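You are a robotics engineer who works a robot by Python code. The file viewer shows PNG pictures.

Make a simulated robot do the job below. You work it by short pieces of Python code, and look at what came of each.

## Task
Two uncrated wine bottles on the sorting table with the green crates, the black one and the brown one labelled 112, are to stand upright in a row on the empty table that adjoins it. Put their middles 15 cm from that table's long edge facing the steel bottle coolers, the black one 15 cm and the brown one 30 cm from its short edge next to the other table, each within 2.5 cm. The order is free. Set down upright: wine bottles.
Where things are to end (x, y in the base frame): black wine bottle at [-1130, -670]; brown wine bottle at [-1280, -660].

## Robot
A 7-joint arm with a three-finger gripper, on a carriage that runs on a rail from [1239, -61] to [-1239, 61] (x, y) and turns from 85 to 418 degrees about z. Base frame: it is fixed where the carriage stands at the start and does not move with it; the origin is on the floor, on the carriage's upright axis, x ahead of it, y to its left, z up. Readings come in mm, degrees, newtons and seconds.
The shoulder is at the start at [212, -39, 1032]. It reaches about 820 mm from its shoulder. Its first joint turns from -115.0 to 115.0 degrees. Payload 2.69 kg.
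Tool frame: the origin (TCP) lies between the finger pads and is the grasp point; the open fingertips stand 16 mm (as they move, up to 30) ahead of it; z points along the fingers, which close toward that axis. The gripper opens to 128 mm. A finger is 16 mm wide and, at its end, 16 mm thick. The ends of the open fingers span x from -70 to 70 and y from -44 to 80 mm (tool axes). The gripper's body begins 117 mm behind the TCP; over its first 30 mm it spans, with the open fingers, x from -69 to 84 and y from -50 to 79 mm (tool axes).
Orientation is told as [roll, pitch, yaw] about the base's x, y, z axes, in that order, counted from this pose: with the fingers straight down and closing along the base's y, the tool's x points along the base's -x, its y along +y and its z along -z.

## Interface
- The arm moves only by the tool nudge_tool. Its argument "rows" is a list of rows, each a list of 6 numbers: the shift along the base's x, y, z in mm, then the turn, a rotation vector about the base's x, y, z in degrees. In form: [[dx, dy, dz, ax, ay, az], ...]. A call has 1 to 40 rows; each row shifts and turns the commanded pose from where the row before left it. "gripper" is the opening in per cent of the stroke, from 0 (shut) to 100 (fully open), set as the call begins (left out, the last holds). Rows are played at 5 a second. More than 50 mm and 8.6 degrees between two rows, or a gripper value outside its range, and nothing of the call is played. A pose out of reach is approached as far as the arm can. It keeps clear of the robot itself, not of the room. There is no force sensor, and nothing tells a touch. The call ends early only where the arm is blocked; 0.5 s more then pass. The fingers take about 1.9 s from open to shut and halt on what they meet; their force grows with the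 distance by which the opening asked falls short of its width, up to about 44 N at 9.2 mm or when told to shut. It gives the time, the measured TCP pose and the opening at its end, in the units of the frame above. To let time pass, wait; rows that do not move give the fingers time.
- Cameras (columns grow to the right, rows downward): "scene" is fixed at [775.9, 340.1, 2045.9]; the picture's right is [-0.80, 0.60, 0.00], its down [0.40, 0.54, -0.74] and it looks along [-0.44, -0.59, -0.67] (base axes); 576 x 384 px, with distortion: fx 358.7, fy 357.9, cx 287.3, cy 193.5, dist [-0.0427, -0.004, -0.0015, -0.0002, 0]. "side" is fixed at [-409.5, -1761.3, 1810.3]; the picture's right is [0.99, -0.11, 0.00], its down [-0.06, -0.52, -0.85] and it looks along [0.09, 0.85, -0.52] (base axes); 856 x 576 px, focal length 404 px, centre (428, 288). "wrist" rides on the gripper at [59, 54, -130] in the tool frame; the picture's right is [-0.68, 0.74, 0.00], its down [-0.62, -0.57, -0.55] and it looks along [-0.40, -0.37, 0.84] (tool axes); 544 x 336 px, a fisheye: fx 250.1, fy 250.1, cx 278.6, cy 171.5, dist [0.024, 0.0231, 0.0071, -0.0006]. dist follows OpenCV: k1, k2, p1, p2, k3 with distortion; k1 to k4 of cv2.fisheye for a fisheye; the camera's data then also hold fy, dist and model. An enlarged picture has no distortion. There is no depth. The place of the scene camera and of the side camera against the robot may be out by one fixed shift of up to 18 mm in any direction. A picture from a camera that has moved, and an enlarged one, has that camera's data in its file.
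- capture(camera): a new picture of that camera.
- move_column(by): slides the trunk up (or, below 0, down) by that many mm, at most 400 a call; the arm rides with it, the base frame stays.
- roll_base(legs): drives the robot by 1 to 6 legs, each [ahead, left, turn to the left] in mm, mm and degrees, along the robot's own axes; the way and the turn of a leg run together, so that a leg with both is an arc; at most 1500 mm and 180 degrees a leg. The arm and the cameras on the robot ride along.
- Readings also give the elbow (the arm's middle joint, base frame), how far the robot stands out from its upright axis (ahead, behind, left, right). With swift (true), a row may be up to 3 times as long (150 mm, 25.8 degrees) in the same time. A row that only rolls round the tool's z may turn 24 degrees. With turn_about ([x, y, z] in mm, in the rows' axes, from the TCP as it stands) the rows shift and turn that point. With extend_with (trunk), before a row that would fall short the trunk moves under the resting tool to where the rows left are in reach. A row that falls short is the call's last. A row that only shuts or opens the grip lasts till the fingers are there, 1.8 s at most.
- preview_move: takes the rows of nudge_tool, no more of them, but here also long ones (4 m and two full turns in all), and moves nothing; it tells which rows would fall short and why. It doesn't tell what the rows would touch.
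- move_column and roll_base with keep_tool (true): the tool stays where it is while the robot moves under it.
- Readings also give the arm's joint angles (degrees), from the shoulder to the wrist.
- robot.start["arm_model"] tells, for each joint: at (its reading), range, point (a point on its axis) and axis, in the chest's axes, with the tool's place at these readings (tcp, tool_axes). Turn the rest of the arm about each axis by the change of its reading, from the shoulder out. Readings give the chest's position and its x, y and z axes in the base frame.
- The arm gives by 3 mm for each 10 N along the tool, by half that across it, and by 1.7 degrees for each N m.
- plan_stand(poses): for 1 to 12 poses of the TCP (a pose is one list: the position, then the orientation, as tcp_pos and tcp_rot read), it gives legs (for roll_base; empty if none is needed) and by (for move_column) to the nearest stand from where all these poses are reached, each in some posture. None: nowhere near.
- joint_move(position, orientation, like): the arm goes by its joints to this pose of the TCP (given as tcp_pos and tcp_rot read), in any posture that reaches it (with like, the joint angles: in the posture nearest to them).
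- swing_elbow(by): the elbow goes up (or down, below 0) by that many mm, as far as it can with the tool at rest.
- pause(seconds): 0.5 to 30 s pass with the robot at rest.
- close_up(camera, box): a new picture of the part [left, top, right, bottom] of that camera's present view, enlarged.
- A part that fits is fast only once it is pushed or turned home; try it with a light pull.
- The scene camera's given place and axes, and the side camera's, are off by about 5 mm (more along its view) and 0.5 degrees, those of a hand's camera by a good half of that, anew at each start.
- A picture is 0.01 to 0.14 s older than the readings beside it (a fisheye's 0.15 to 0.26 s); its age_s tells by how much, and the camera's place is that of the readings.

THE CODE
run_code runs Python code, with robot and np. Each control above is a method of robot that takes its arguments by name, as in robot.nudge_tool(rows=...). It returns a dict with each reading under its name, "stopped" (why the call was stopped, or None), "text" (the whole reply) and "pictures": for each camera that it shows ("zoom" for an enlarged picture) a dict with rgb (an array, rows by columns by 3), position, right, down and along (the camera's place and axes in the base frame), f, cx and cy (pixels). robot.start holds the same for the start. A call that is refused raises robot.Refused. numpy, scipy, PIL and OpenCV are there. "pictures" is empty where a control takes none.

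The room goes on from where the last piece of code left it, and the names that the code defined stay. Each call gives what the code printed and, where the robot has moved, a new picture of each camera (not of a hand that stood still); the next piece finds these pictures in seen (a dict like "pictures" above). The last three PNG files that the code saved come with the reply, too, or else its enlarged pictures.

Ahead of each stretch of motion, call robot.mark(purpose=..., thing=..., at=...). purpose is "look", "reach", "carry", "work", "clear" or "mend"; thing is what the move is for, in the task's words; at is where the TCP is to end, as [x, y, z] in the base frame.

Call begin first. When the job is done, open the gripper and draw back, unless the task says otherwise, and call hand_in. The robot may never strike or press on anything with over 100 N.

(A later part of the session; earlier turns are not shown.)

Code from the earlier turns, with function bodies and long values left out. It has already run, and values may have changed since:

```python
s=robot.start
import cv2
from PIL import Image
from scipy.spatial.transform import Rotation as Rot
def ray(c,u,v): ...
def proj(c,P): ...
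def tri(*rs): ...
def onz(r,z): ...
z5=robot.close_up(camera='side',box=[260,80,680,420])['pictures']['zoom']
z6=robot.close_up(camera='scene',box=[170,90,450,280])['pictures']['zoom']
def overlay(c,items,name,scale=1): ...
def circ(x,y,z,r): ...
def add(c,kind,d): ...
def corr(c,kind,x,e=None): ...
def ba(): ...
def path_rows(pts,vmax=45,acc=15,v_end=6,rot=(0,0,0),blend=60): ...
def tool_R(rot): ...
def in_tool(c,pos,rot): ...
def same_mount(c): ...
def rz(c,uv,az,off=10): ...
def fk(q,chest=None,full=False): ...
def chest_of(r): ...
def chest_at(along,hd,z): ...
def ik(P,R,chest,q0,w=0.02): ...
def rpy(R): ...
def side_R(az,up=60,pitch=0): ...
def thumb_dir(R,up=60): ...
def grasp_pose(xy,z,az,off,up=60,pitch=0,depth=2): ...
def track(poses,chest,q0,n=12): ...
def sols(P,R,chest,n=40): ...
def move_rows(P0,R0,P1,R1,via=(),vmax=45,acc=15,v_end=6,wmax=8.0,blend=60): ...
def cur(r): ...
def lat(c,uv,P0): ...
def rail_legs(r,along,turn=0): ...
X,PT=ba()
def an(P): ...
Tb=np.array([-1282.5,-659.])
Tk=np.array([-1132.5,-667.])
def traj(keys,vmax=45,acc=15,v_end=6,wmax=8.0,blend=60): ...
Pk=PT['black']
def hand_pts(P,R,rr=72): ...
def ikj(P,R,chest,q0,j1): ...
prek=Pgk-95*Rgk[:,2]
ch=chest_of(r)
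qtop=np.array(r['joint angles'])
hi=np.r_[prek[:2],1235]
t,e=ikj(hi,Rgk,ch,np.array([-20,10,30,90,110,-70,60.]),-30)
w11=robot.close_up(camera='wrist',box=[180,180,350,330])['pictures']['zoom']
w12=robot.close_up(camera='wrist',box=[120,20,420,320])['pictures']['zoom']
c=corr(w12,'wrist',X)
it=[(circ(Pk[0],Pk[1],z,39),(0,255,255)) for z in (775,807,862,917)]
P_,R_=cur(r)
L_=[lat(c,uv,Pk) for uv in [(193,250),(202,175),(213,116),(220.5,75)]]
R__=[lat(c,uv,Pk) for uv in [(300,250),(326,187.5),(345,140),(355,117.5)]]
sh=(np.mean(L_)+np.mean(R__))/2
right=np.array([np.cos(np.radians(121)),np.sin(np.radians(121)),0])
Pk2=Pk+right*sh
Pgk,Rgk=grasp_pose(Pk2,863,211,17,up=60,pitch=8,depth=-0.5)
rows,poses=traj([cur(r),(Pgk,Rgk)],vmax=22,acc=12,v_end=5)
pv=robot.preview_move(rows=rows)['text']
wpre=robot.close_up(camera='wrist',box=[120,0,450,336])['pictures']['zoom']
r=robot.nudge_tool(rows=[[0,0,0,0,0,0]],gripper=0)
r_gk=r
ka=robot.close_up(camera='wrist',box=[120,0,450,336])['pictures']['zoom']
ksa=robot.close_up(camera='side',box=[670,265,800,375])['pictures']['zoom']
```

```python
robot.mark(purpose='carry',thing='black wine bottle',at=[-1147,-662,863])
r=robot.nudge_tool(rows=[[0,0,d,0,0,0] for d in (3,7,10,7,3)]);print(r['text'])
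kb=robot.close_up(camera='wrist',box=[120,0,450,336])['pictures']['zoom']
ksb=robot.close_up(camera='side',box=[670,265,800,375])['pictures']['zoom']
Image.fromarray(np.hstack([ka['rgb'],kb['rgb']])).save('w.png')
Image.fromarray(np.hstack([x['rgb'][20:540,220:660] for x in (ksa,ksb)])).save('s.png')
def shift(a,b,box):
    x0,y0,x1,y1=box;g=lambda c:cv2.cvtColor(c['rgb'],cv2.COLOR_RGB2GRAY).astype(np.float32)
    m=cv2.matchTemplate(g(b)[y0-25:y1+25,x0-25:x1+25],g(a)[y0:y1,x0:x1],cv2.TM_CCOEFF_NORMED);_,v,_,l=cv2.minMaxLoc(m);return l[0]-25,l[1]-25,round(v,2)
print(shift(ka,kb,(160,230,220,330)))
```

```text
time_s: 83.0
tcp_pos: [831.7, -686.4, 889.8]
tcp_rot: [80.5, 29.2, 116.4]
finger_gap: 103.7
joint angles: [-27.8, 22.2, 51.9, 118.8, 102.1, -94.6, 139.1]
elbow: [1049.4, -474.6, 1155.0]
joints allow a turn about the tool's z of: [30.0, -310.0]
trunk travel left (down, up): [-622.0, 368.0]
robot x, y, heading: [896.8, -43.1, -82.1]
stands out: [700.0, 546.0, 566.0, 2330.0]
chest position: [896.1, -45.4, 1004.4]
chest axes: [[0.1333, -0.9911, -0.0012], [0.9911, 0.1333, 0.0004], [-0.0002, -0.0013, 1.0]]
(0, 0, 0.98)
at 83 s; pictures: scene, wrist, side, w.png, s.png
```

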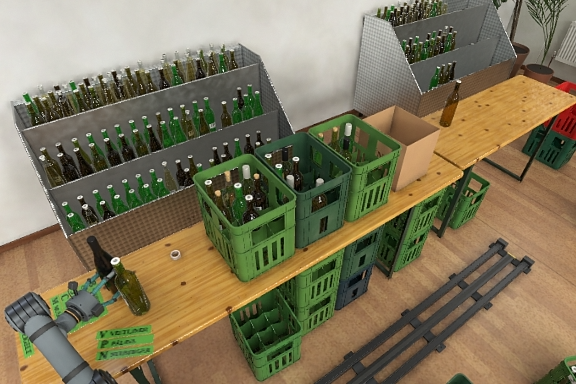

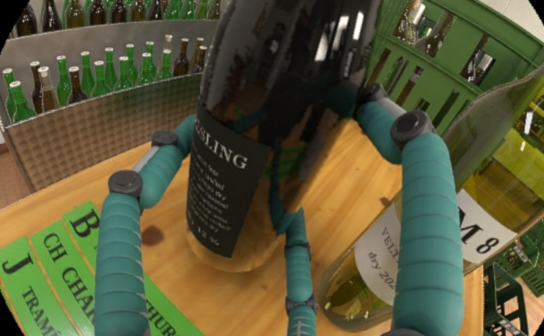

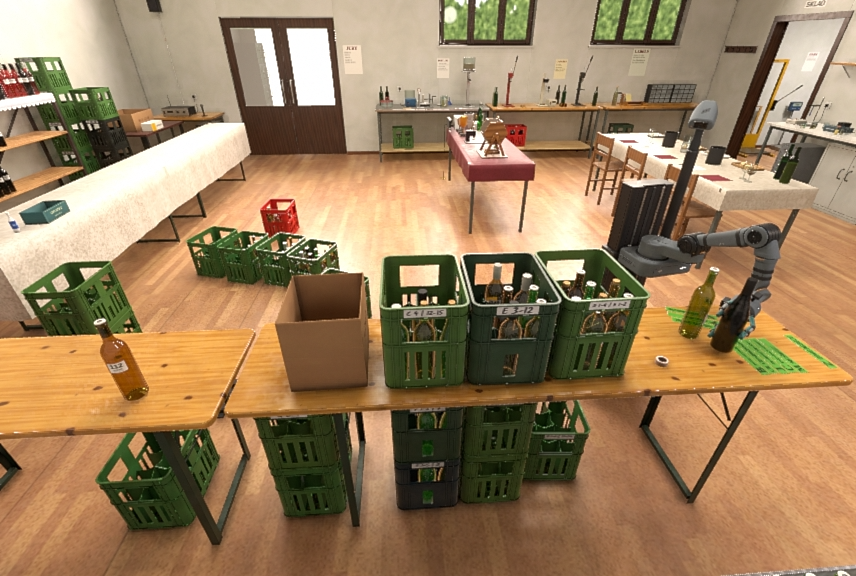

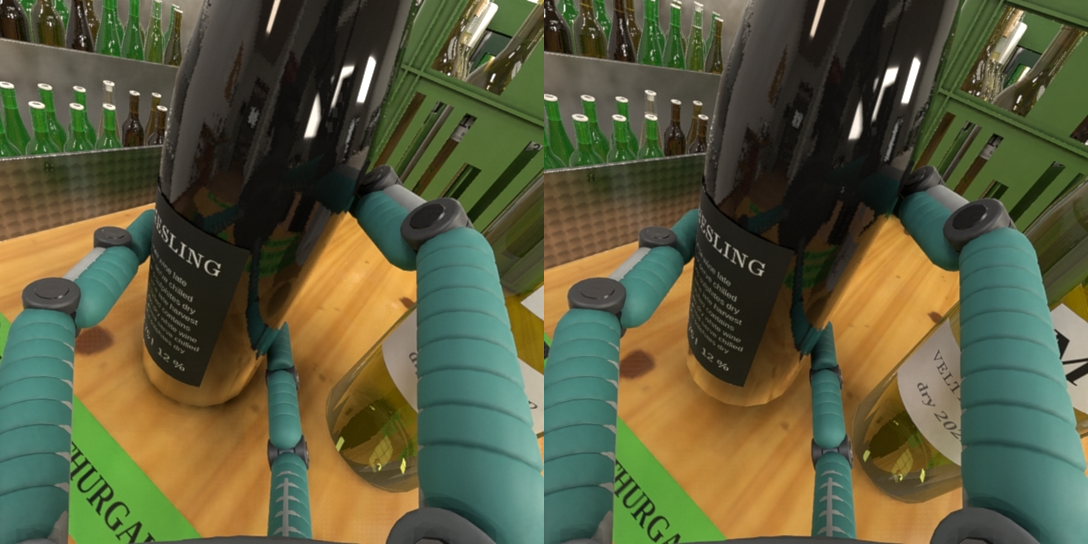

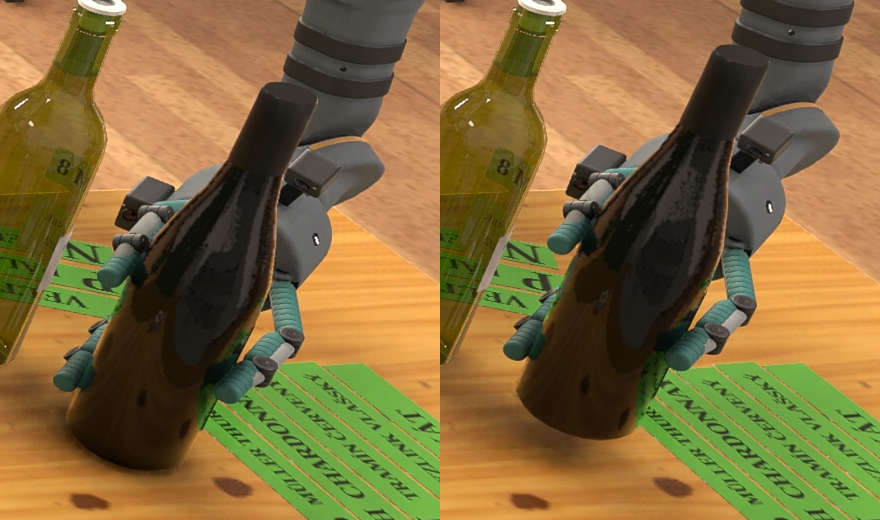

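```python
r=robot.move_column(by=365);print(r['text'])
kc=robot.close_up(camera='wrist',box=[120,0,450,336])['pictures']['zoom']
sh_=shift(ka,kc,(160,230,220,330));print(sh_)
assert abs(sh_[0])<=1 and abs(sh_[1])<=1 and r['finger_gap']>102 and r['tcp_pos'][2]>1250
r=robot.roll_base(legs=rail_legs(r,-1075));print(r['text'])
kd=robot.close_up(camera='wrist',box=[120,0,450,336])['pictures']['zoom']
print(shift(ka,kd,(160,230,220,330)))
Image.fromarray(np.hstack([ka['rgb'],kd['rgb']])).save('w.png')
```

```text
time_s: 88.0
tcp_pos: [832.6, -688.0, 1254.9]
tcp_rot: [80.7, 29.4, 116.5]
finger_gap: 103.7
joint angles: [-23.7, 16.0, 51.2, 119.9, 104.3, -95.2, 139.9]
elbow: [1053.2, -474.0, 1520.4]
trunk travel left (down, up): [-987.0, 3.0]
robot x, y, heading: [896.8, -43.1, -82.1]
stands out: [701.0, 546.0, 566.0, 2330.0]
chest position: [895.3, -45.5, 1367.8]
chest axes: [[0.1333, -0.9911, -0.0013], [0.9911, 0.1333, 0.0003], [-0.0001, -0.0014, 1.0]]
(0, 0, 0.98)
time_s: 98.2
tcp_pos: [-1097.7, -592.6, 1254.4]
tcp_rot: [80.5, 29.4, 117.7]
finger_gap: 103.7
joint angles: [-23.7, 16.0, 51.2, 119.9, 104.3, -95.2, 139.9]
elbow: [-884.1, -377.1, 1521.2]
trunk travel left (down, up): [-985.0, 5.0]
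robot x, y, heading: [-1046.6, 50.6, -81.0]
stands out: [701.0, 218.0, 2471.0, 418.0]
chest position: [-1047.2, 50.4, 1367.9]
chest axes: [[0.1544, -0.988, -0.0009], [0.988, 0.1544, 0.0006], [-0.0005, -0.001, 1.0]]
(0, 0, 0.96)
at 98 s; pictures: scene, wrist, side, w.png
```

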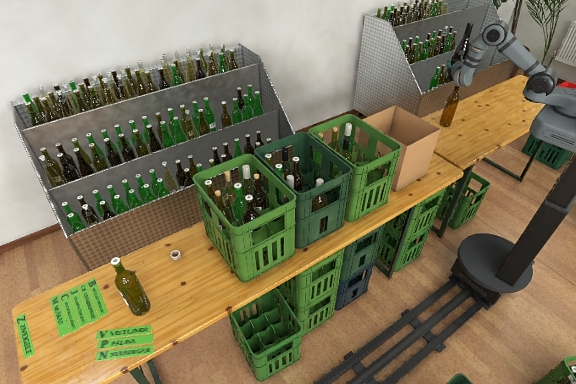

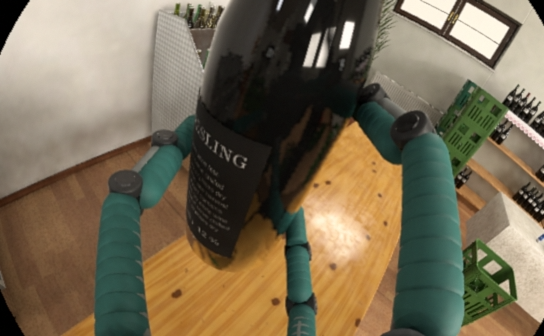

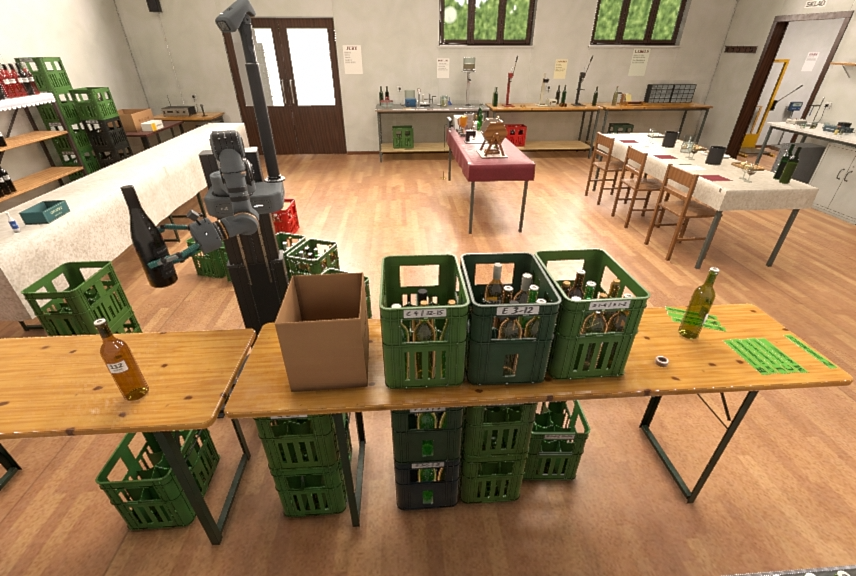

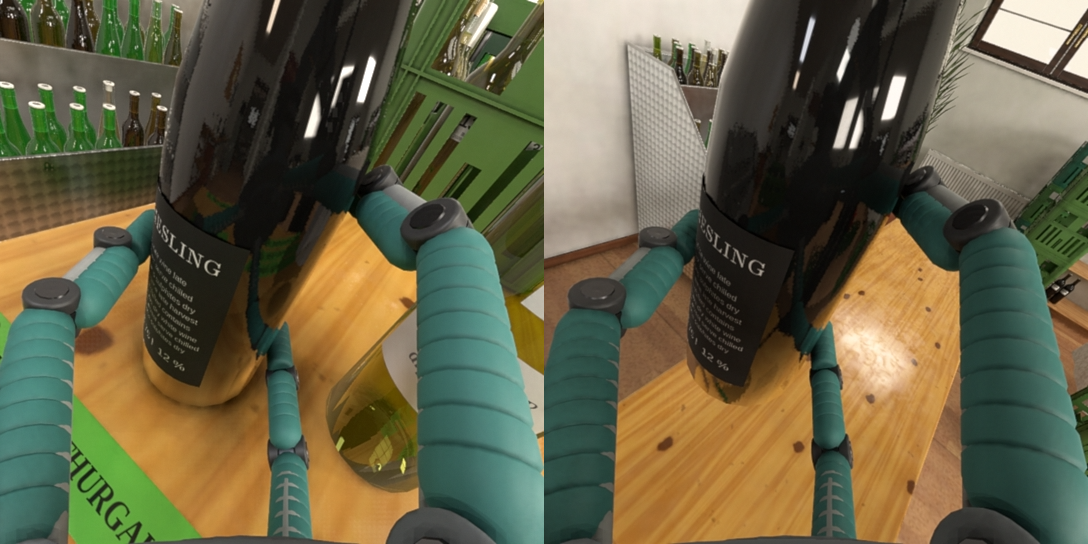

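```python
Pg2,Rg2=cur(r_gk)
Rz=Rot.from_euler('z',44,degrees=True).as_matrix()
offk=Rz@(np.r_[Pk2[:2],Pg2[2]]-Pg2)
Pp2=np.r_[Tk,Pg2[2]-1.5]-offk;Rp2=Rz@Rg2
P0,R0=cur(r)
def place_keys(P0,R0): return [(P0,R0),(np.r_[Pp2[:2],990],Rp2),(Pp2,Rp2)]
ch=chest_of(r);ch=(ch[0]-[0,0,130],ch[1]);q=np.array(r['joint angles'])
rows,poses=traj(place_keys(P0-[0,0,130],R0),vmax=28,acc=8,v_end=2,wmax=5,blend=60)
for P,R in poses[::2]+[poses[-1]]:
    q,e=ik(P,R,ch,q);h=hand_pts(P,R,60);j=fk(q,ch,True)[2]
    print(P,q,round(e,1),'to brown',round(np.min(np.linalg.norm(h[:,:2]-Tb,axis=1))-46),'wrist',j[5],'elbow',j[3])
```

```text
[-1097.7  -592.6  1124.4] [-23.6  16.   51.3 120.  104.2 -95.2 140. ] 0.0 to brown 131 wrist [-863.7 -444.1 1164.7] elbow [-883.8 -377.2 1389.9]
[-1101.5  -598.1  1113.8] [-22.4  16.1  52.7 122.6  99.2 -96.1 144.4] 0.0 to brown 123 wrist [-876.7 -436.1 1154. ] elbow [-891.  -384.2 1383.6]
[-1111.3  -612.4  1086.5] [ -18.7   16.8   57.6  127.7   87.5 -102.2  155.9] 0.0 to brown 105 wrist [-913.7 -418.  1126.5] elbow [-916.5 -404.8 1361.9]
[-1122.3  -628.5  1055.7] [ -13.7   18.8   64.4  130.1   76.5 -114.   166.4] 0.0 to brown 86 wrist [-961.1 -403.1 1095.5] elbow [-959.7 -427.4 1330. ]
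[-1133.4  -644.6  1024.9] [  -7.2   20.6   71.5  128.7   65.6 -125.6  171.1] 0.0 to brown 71 wrist [-1013.2  -394.8  1064.5] elbow [-1017.1  -442.4  1295.5]
[-1143.4  -659.2   981.8] [   1.3   19.    80.4  121.6   53.  -130.8  169.1] 0.0 to brown 61 wrist [-1063.6  -393.7  1021.3] elbow [-1074.6  -447.8  1250.6]
[-1145.9  -662.8   926.7] [   4.4   16.9   91.2  110.    48.8 -129.5  167. ] 0.0 to brown 59 wrist [-1076.4  -394.5   966.2] elbow [-1087.7  -445.   1196.3]
[-1145.9  -662.8   884. ] [   5.5   15.2   99.5   99.6   47.3 -126.2  165. ] 0.0 to brown 59 wrist [-1076.4  -394.5   923.5] elbow [-1085.4  -437.1  1155.3]
[-1145.9  -662.8   863.5] [   6.2   14.   103.6   94.1   46.3 -123.7  163.6] 0.0 to brown 59 wrist [-1076.4  -394.5   903. ] elbow [-1083.9  -431.2  1135.8]
[-1145.9  -662.8   861.5] [   6.3   13.9  104.    93.5   46.2 -123.5  163.4] 0.0 to brown 59 wrist [-1076.4  -394.5   901. ] elbow [-1083.7  -430.5  1133.9]
at 98 s; pictures: none, as the robot has not moved
```

```python
for dz,zt_ in ((160,1040),(180,1020),(200,1000)):
    ch=chest_of(r);ch=(ch[0]-[0,0,dz],ch[1]);q=np.array(r['joint angles'])
    rows,poses=traj([(P0-[0,0,dz],R0),(np.r_[Pp2[:2],zt_],Rp2),(Pp2,Rp2)],vmax=28,acc=8,v_end=2,wmax=5,blend=60)
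    Q=[]
    for P,R in poses:
        q,e=ik(P,R,ch,q);Q.append(q)
    print(dz,len(rows),np.min(Q,0),np.max(Q,0))
c5=corr(z5,'side',X);c6=corr(z6,'scene',X)
print(tri(ray(c6,549,80),ray(c5,127,331)),tri(ray(c6,458,32),ray(c5,98,412)))
```

```text
160 19 [ -23.6   16.    51.3  101.5   47.2 -130.3  140. ] [  4.7  18.9  98.  136.9 104.2 -95.2 167.2]
180 18 [ -23.6   16.    51.3  106.4   47.7 -130.3  140. ] [  4.2  18.9  94.1 137.  104.2 -95.2 167.2]
200 17 [ -23.6   16.    51.3  110.9   47.6 -130.3  140. ] [  3.7  18.9  90.3 137.  104.2 -95.2 167.2]
(array([-755.4, -419.7, 1062.9]), [np.float64(1.9), np.float64(1.9)]) (array([-759.4, -714.8, 1063.3]), [np.float64(0.1), np.float64(0.1)])
at 98 s; pictures: none, as the robot has not moved
```

```python
robot.mark(purpose='carry',thing='black wine bottle',at=[float(v) for v in Pp2])
r=robot.move_column(by=-160);print(r['text'])
P0,R0=cur(r)
rows,poses=traj([(P0,R0),(np.r_[Pp2[:2],1030],Rp2),(Pp2,Rp2)],vmax=28,acc=8,v_end=2,wmax=5,blend=60)
pv=robot.preview_move(rows=rows)['text'];print(len(rows),pv)
assert 'every row' in pv
r=robot.nudge_tool(rows=rows);print(r['text'],Pp2,rpy(Rp2))
ke=robot.close_up(camera='wrist',box=[120,0,450,336])['pictures']['zoom']
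print(shift(ka,ke,(160,230,220,330)))
sk=robot.close_up(camera='side',box=[80,280,240,415])['pictures']['zoom']
Image.fromarray(np.hstack([ka['rgb'],ke['rgb']])).save('w.png')
overlay(corr(sk,'side',X),[(circ(*Tk,773,37.5),(0,255,255)),(circ(*Tk,1072,15),(0,255,255))],'s.png',1.5)
```

```text
time_s: 100.6
tcp_pos: [-1097.9, -593.2, 1096.2]
tcp_rot: [80.5, 29.4, 117.7]
finger_gap: 103.7
joint angles: [-24.9, 17.8, 51.7, 119.6, 103.7, -95.2, 140.0]
elbow: [-883.8, -378.0, 1362.0]
trunk travel left (down, up): [-825.0, 165.0]
robot x, y, heading: [-1046.7, 50.6, -81.0]
stands out: [700.0, 219.0, 2471.0, 418.0]
chest position: [-1048.0, 49.8, 1210.7]
chest axes: [[0.1545, -0.988, -0.0012], [0.988, 0.1545, 0.0004], [-0.0002, -0.0013, 1.0]]
18 every row is in reach
time_s: 104.4
tcp_pos: [-1144.6, -661.7, 861.9]
tcp_rot: [80.9, 29.2, 161.0]
finger_gap: 103.7
joint angles: [3.4, 18.7, 96.8, 103.0, 47.0, -127.8, 165.6]
elbow: [-1087.8, -438.3, 1131.3]
joints allow a turn about the tool's z of: [10.0, -340.0]
trunk travel left (down, up): [-825.0, 165.0]
robot x, y, heading: [-1046.7, 50.6, -81.0]
stands out: [739.0, 218.0, 2471.0, 418.0]
chest position: [-1047.1, 51.6, 1200.4]
chest axes: [[0.1545, -0.988, -0.0007], [0.988, 0.1545, 0.0001], [0.0, -0.0007, 1.0]] [-1145.9  -662.8   861.5] [ 80.7  29.2 160.9]
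(0, 0, 0.96)
at 104 s; pictures: scene, wrist, side, w.png, s.png
```

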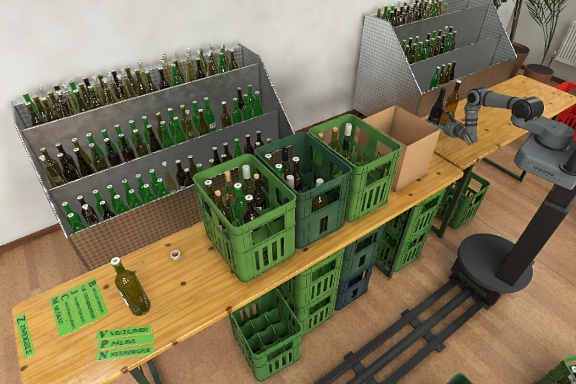

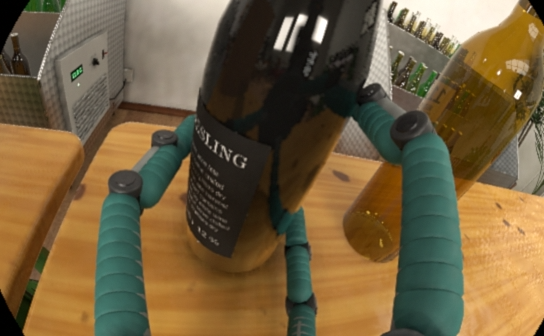

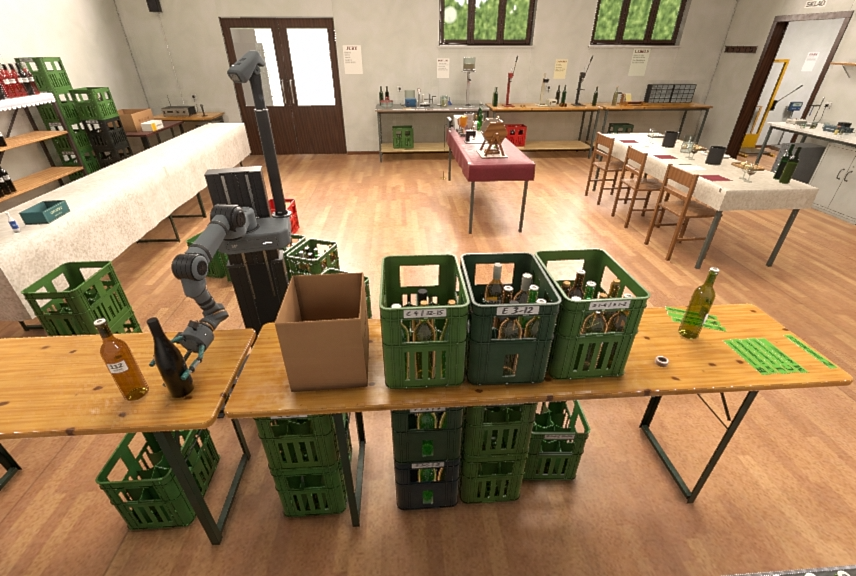

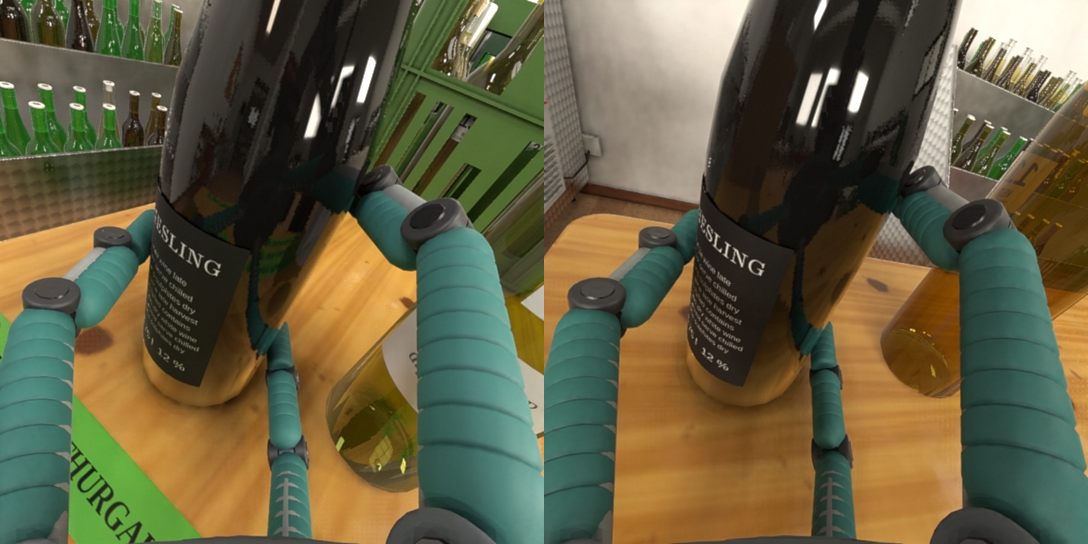

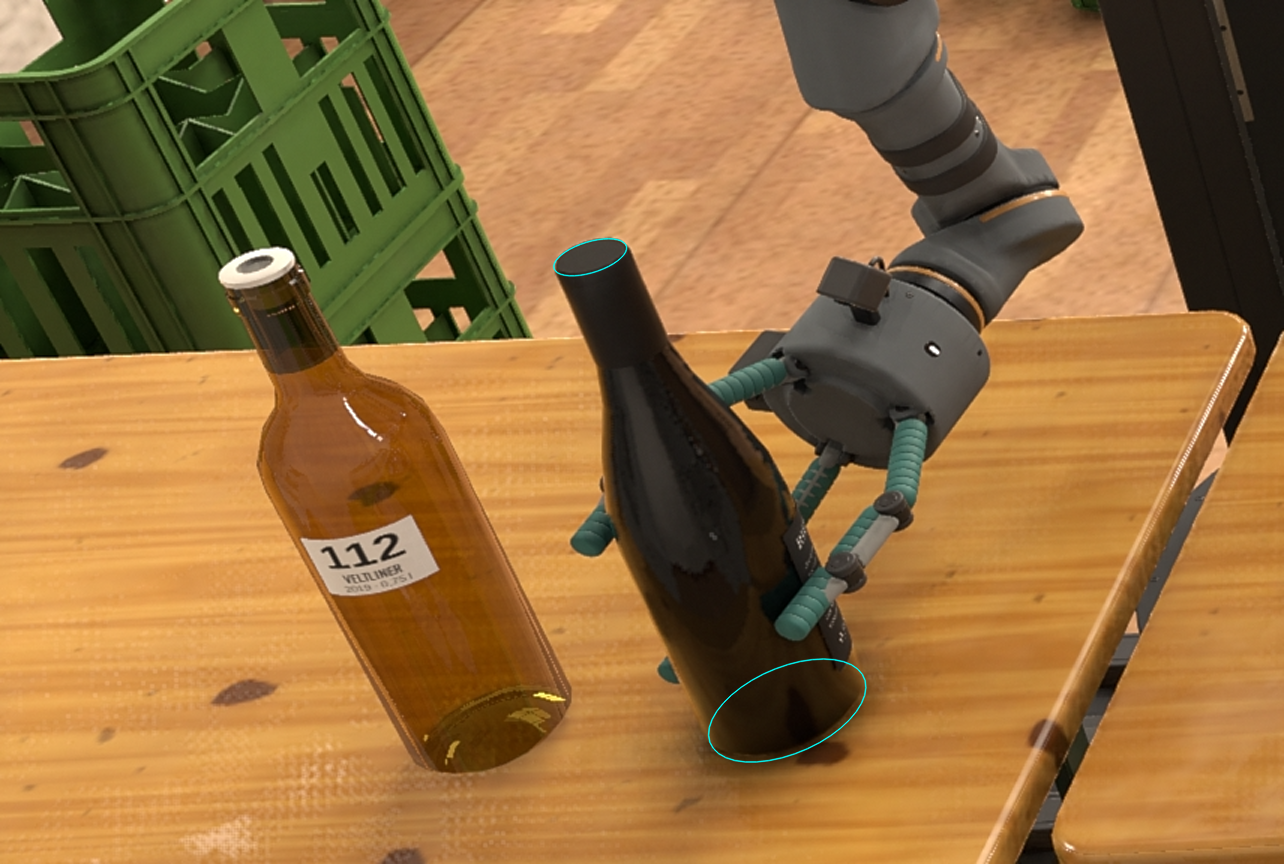

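```python
P0,R0=cur(r)
opts=[]
for back_,up_,turn in ((130,15,0),(110,0,0),(100,0,0)):
    end=P0-back_*R0[:,2]+[0,0,up_]
    rows,poses=traj([(P0,R0),(end,R0)],vmax=30,acc=10,v_end=6)
    pv=robot.preview_move(rows=rows)['text'];print(back_,len(rows),pv)
    if 'every row' in pv: opts.append((rows,end))
assert opts
rows,end=opts[0]
robot.mark(purpose='clear',thing='black wine bottle',at=[float(v) for v in end])
r=robot.nudge_tool(rows=[[0,0,0,0,0,0]],gripper=100);print(r['text'])
assert r['finger_gap']>125
r=robot.nudge_tool(rows=rows);print(r['text'],end)
```

```text
130 8 every row is in reach
110 7 every row is in reach
100 7 every row is in reach
time_s: 105.9
tcp_pos: [-1144.6, -661.7, 859.3]
tcp_rot: [80.8, 29.2, 160.9]
finger_gap: 128.1
joint angles: [3.3, 18.6, 97.2, 102.5, 47.0, -127.4, 165.4]
elbow: [-1085.5, -435.7, 1130.3]
joints allow a turn about the tool's z of: [10.0, -340.0]
trunk travel left (down, up): [-817.0, 173.0]
robot x, y, heading: [-1046.7, 50.6, -81.0]
stands out: [736.0, 218.0, 2471.0, 418.0]
chest position: [-1046.8, 50.4, 1199.7]
chest axes: [[0.1545, -0.988, -0.0001], [0.988, 0.1545, 0.0], [0.0001, -0.0001, 1.0]]
time_s: 107.9
tcp_pos: [-1110.6, -535.8, 892.5]
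tcp_rot: [80.8, 29.2, 160.9]
finger_gap: 128.1
joint angles: [-30.9, 76.5, 94.3, 121.9, 42.0, -155.3, 171.6]
elbow: [-1104.6, -357.1, 1139.0]
joints allow a turn about the tool's z of: [10.0, -350.0]
trunk travel left (down, up): [-825.0, 165.0]
robot x, y, heading: [-1046.7, 50.6, -81.0]
stands out: [626.0, 219.0, 2471.0, 418.0]
chest position: [-1046.1, 50.8, 1197.7]
chest axes: [[0.1545, -0.988, 0.0], [0.988, 0.1545, -0.0002], [0.0002, 0.0, 1.0]] [-1112.3  -537.1   894.8]
at 108 s; pictures: scene, wrist, side
```

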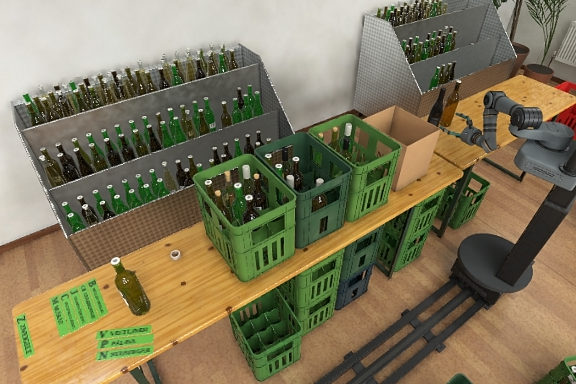

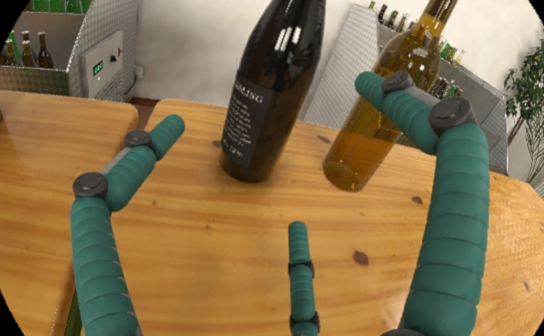

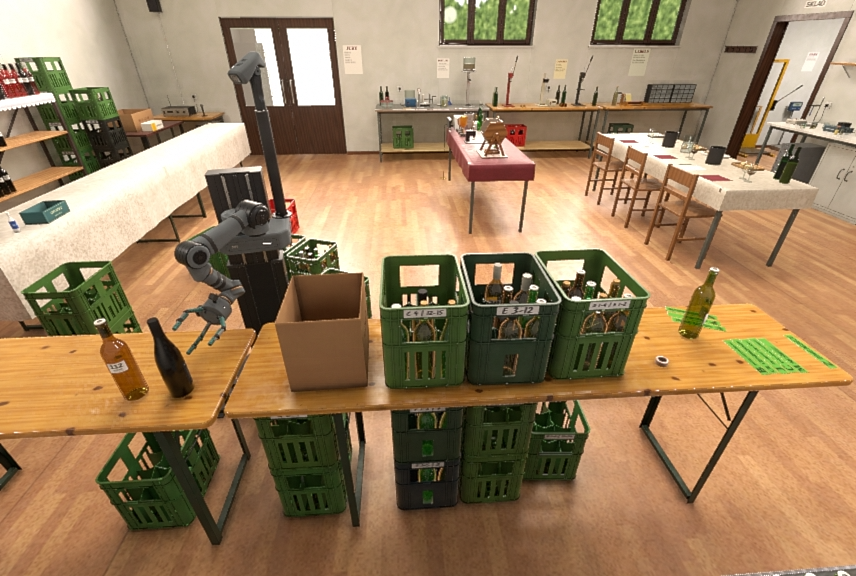

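```python
e1=robot.close_up(camera='side',box=[80,300,260,425])['pictures']['zoom']
e2=robot.close_up(camera='scene',box=[410,65,500,135])['pictures']['zoom']
overlay(corr(e1,'side',X),[(circ(*Tk,773,37.5),(0,255,255)),(circ(*Tk,1072,15),(0,255,255)),(circ(*Tb,773,36.5),(0,255,255)),(circ(*Tb,1076,15),(0,255,255))],'s.png',1.3)
overlay(corr(seen['wrist'],'wrist',X),[(circ(*Tk,773,37.5),(0,255,255)),(circ(*Tb,773,36.5),(0,255,255))],'w.png',2)
d=[cv2.absdiff(cv2.GaussianBlur(s['pictures'][k]['rgb'],(3,3),0),cv2.GaussianBlur(seen[k]['rgb'],(3,3),0)) for k in ('side','scene')]
Image.fromarray(np.clip(np.hstack([d[0],cv2.resize(d[1],(864,576))]).astype(int)*3,0,255).astype(np.uint8)).save('d.png')
```

```text
at 108 s; pictures: s.png, w.png, d.png
```

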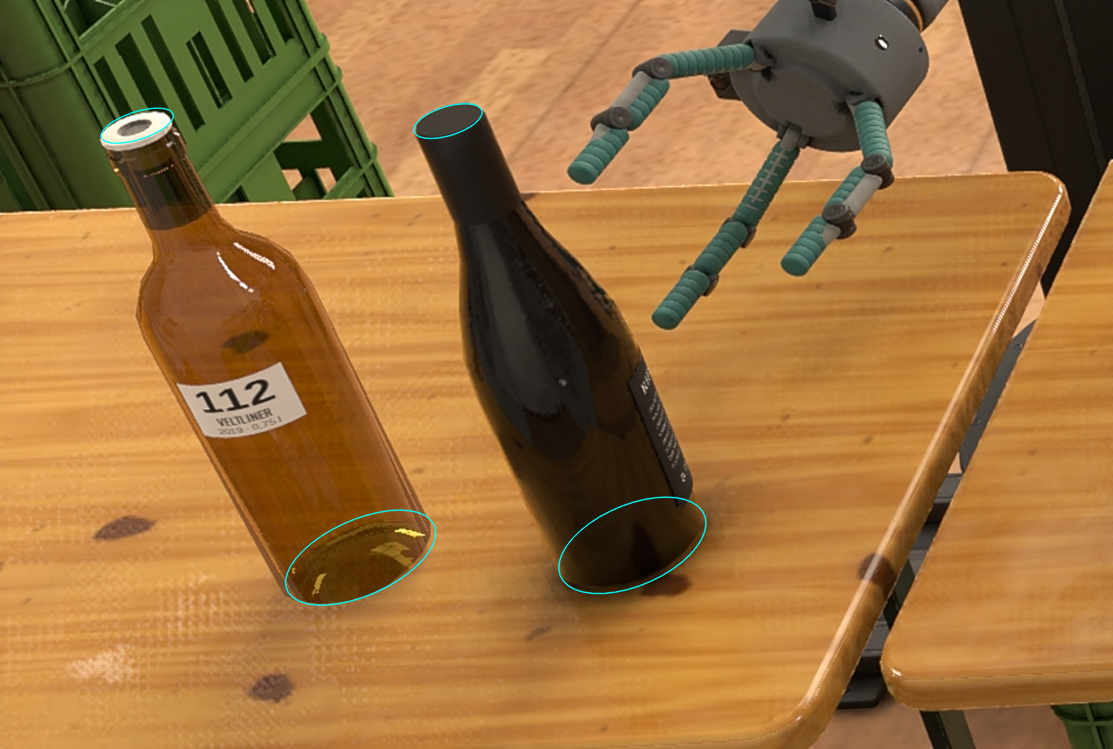

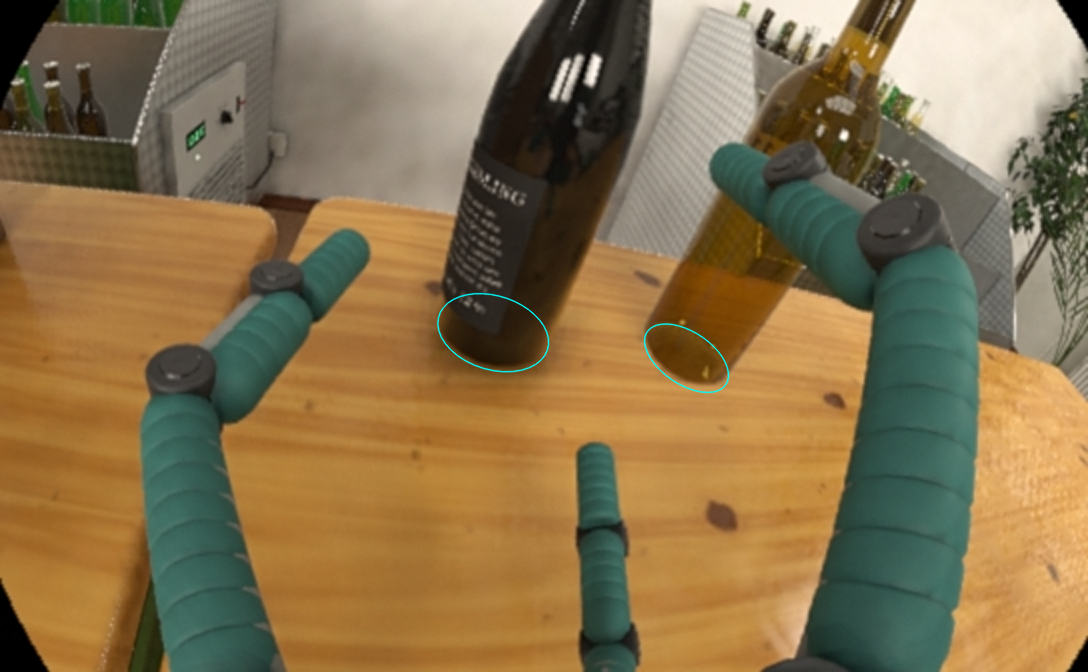

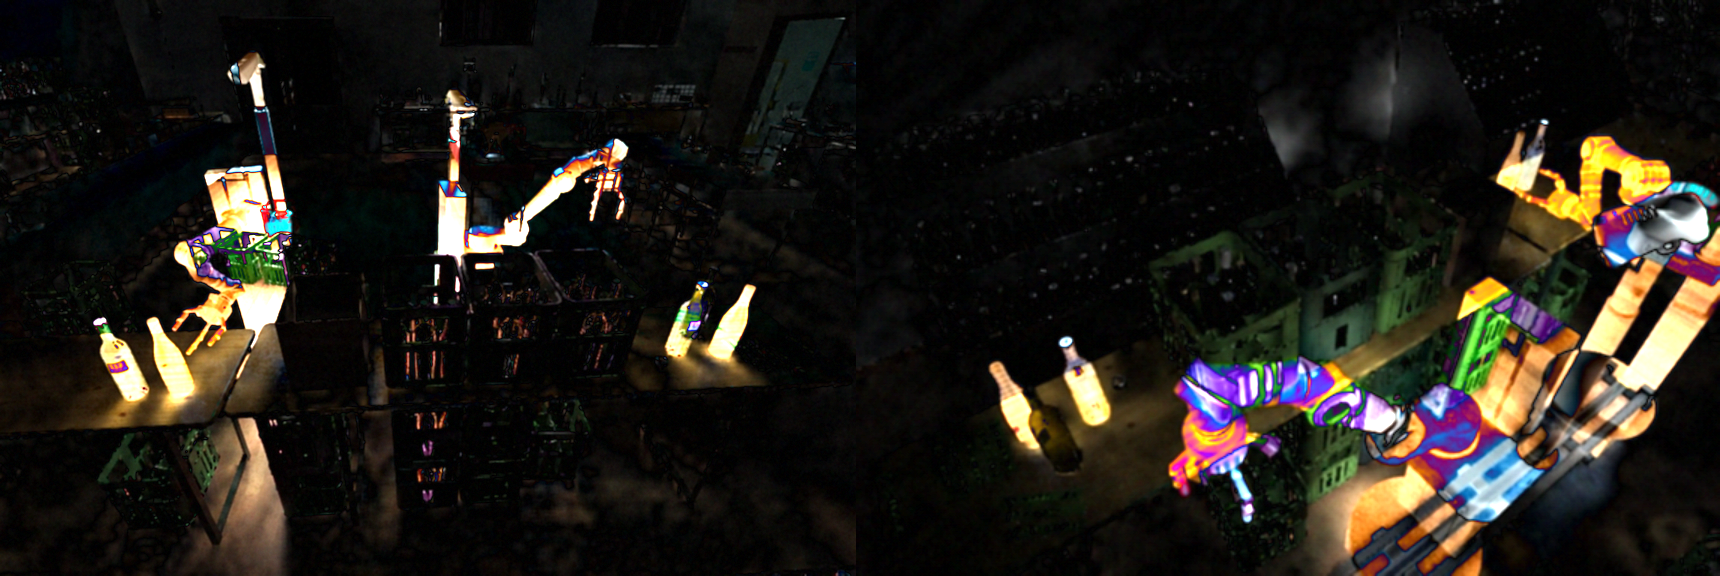

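Request:
hand_in()

```text
Handed in.
```

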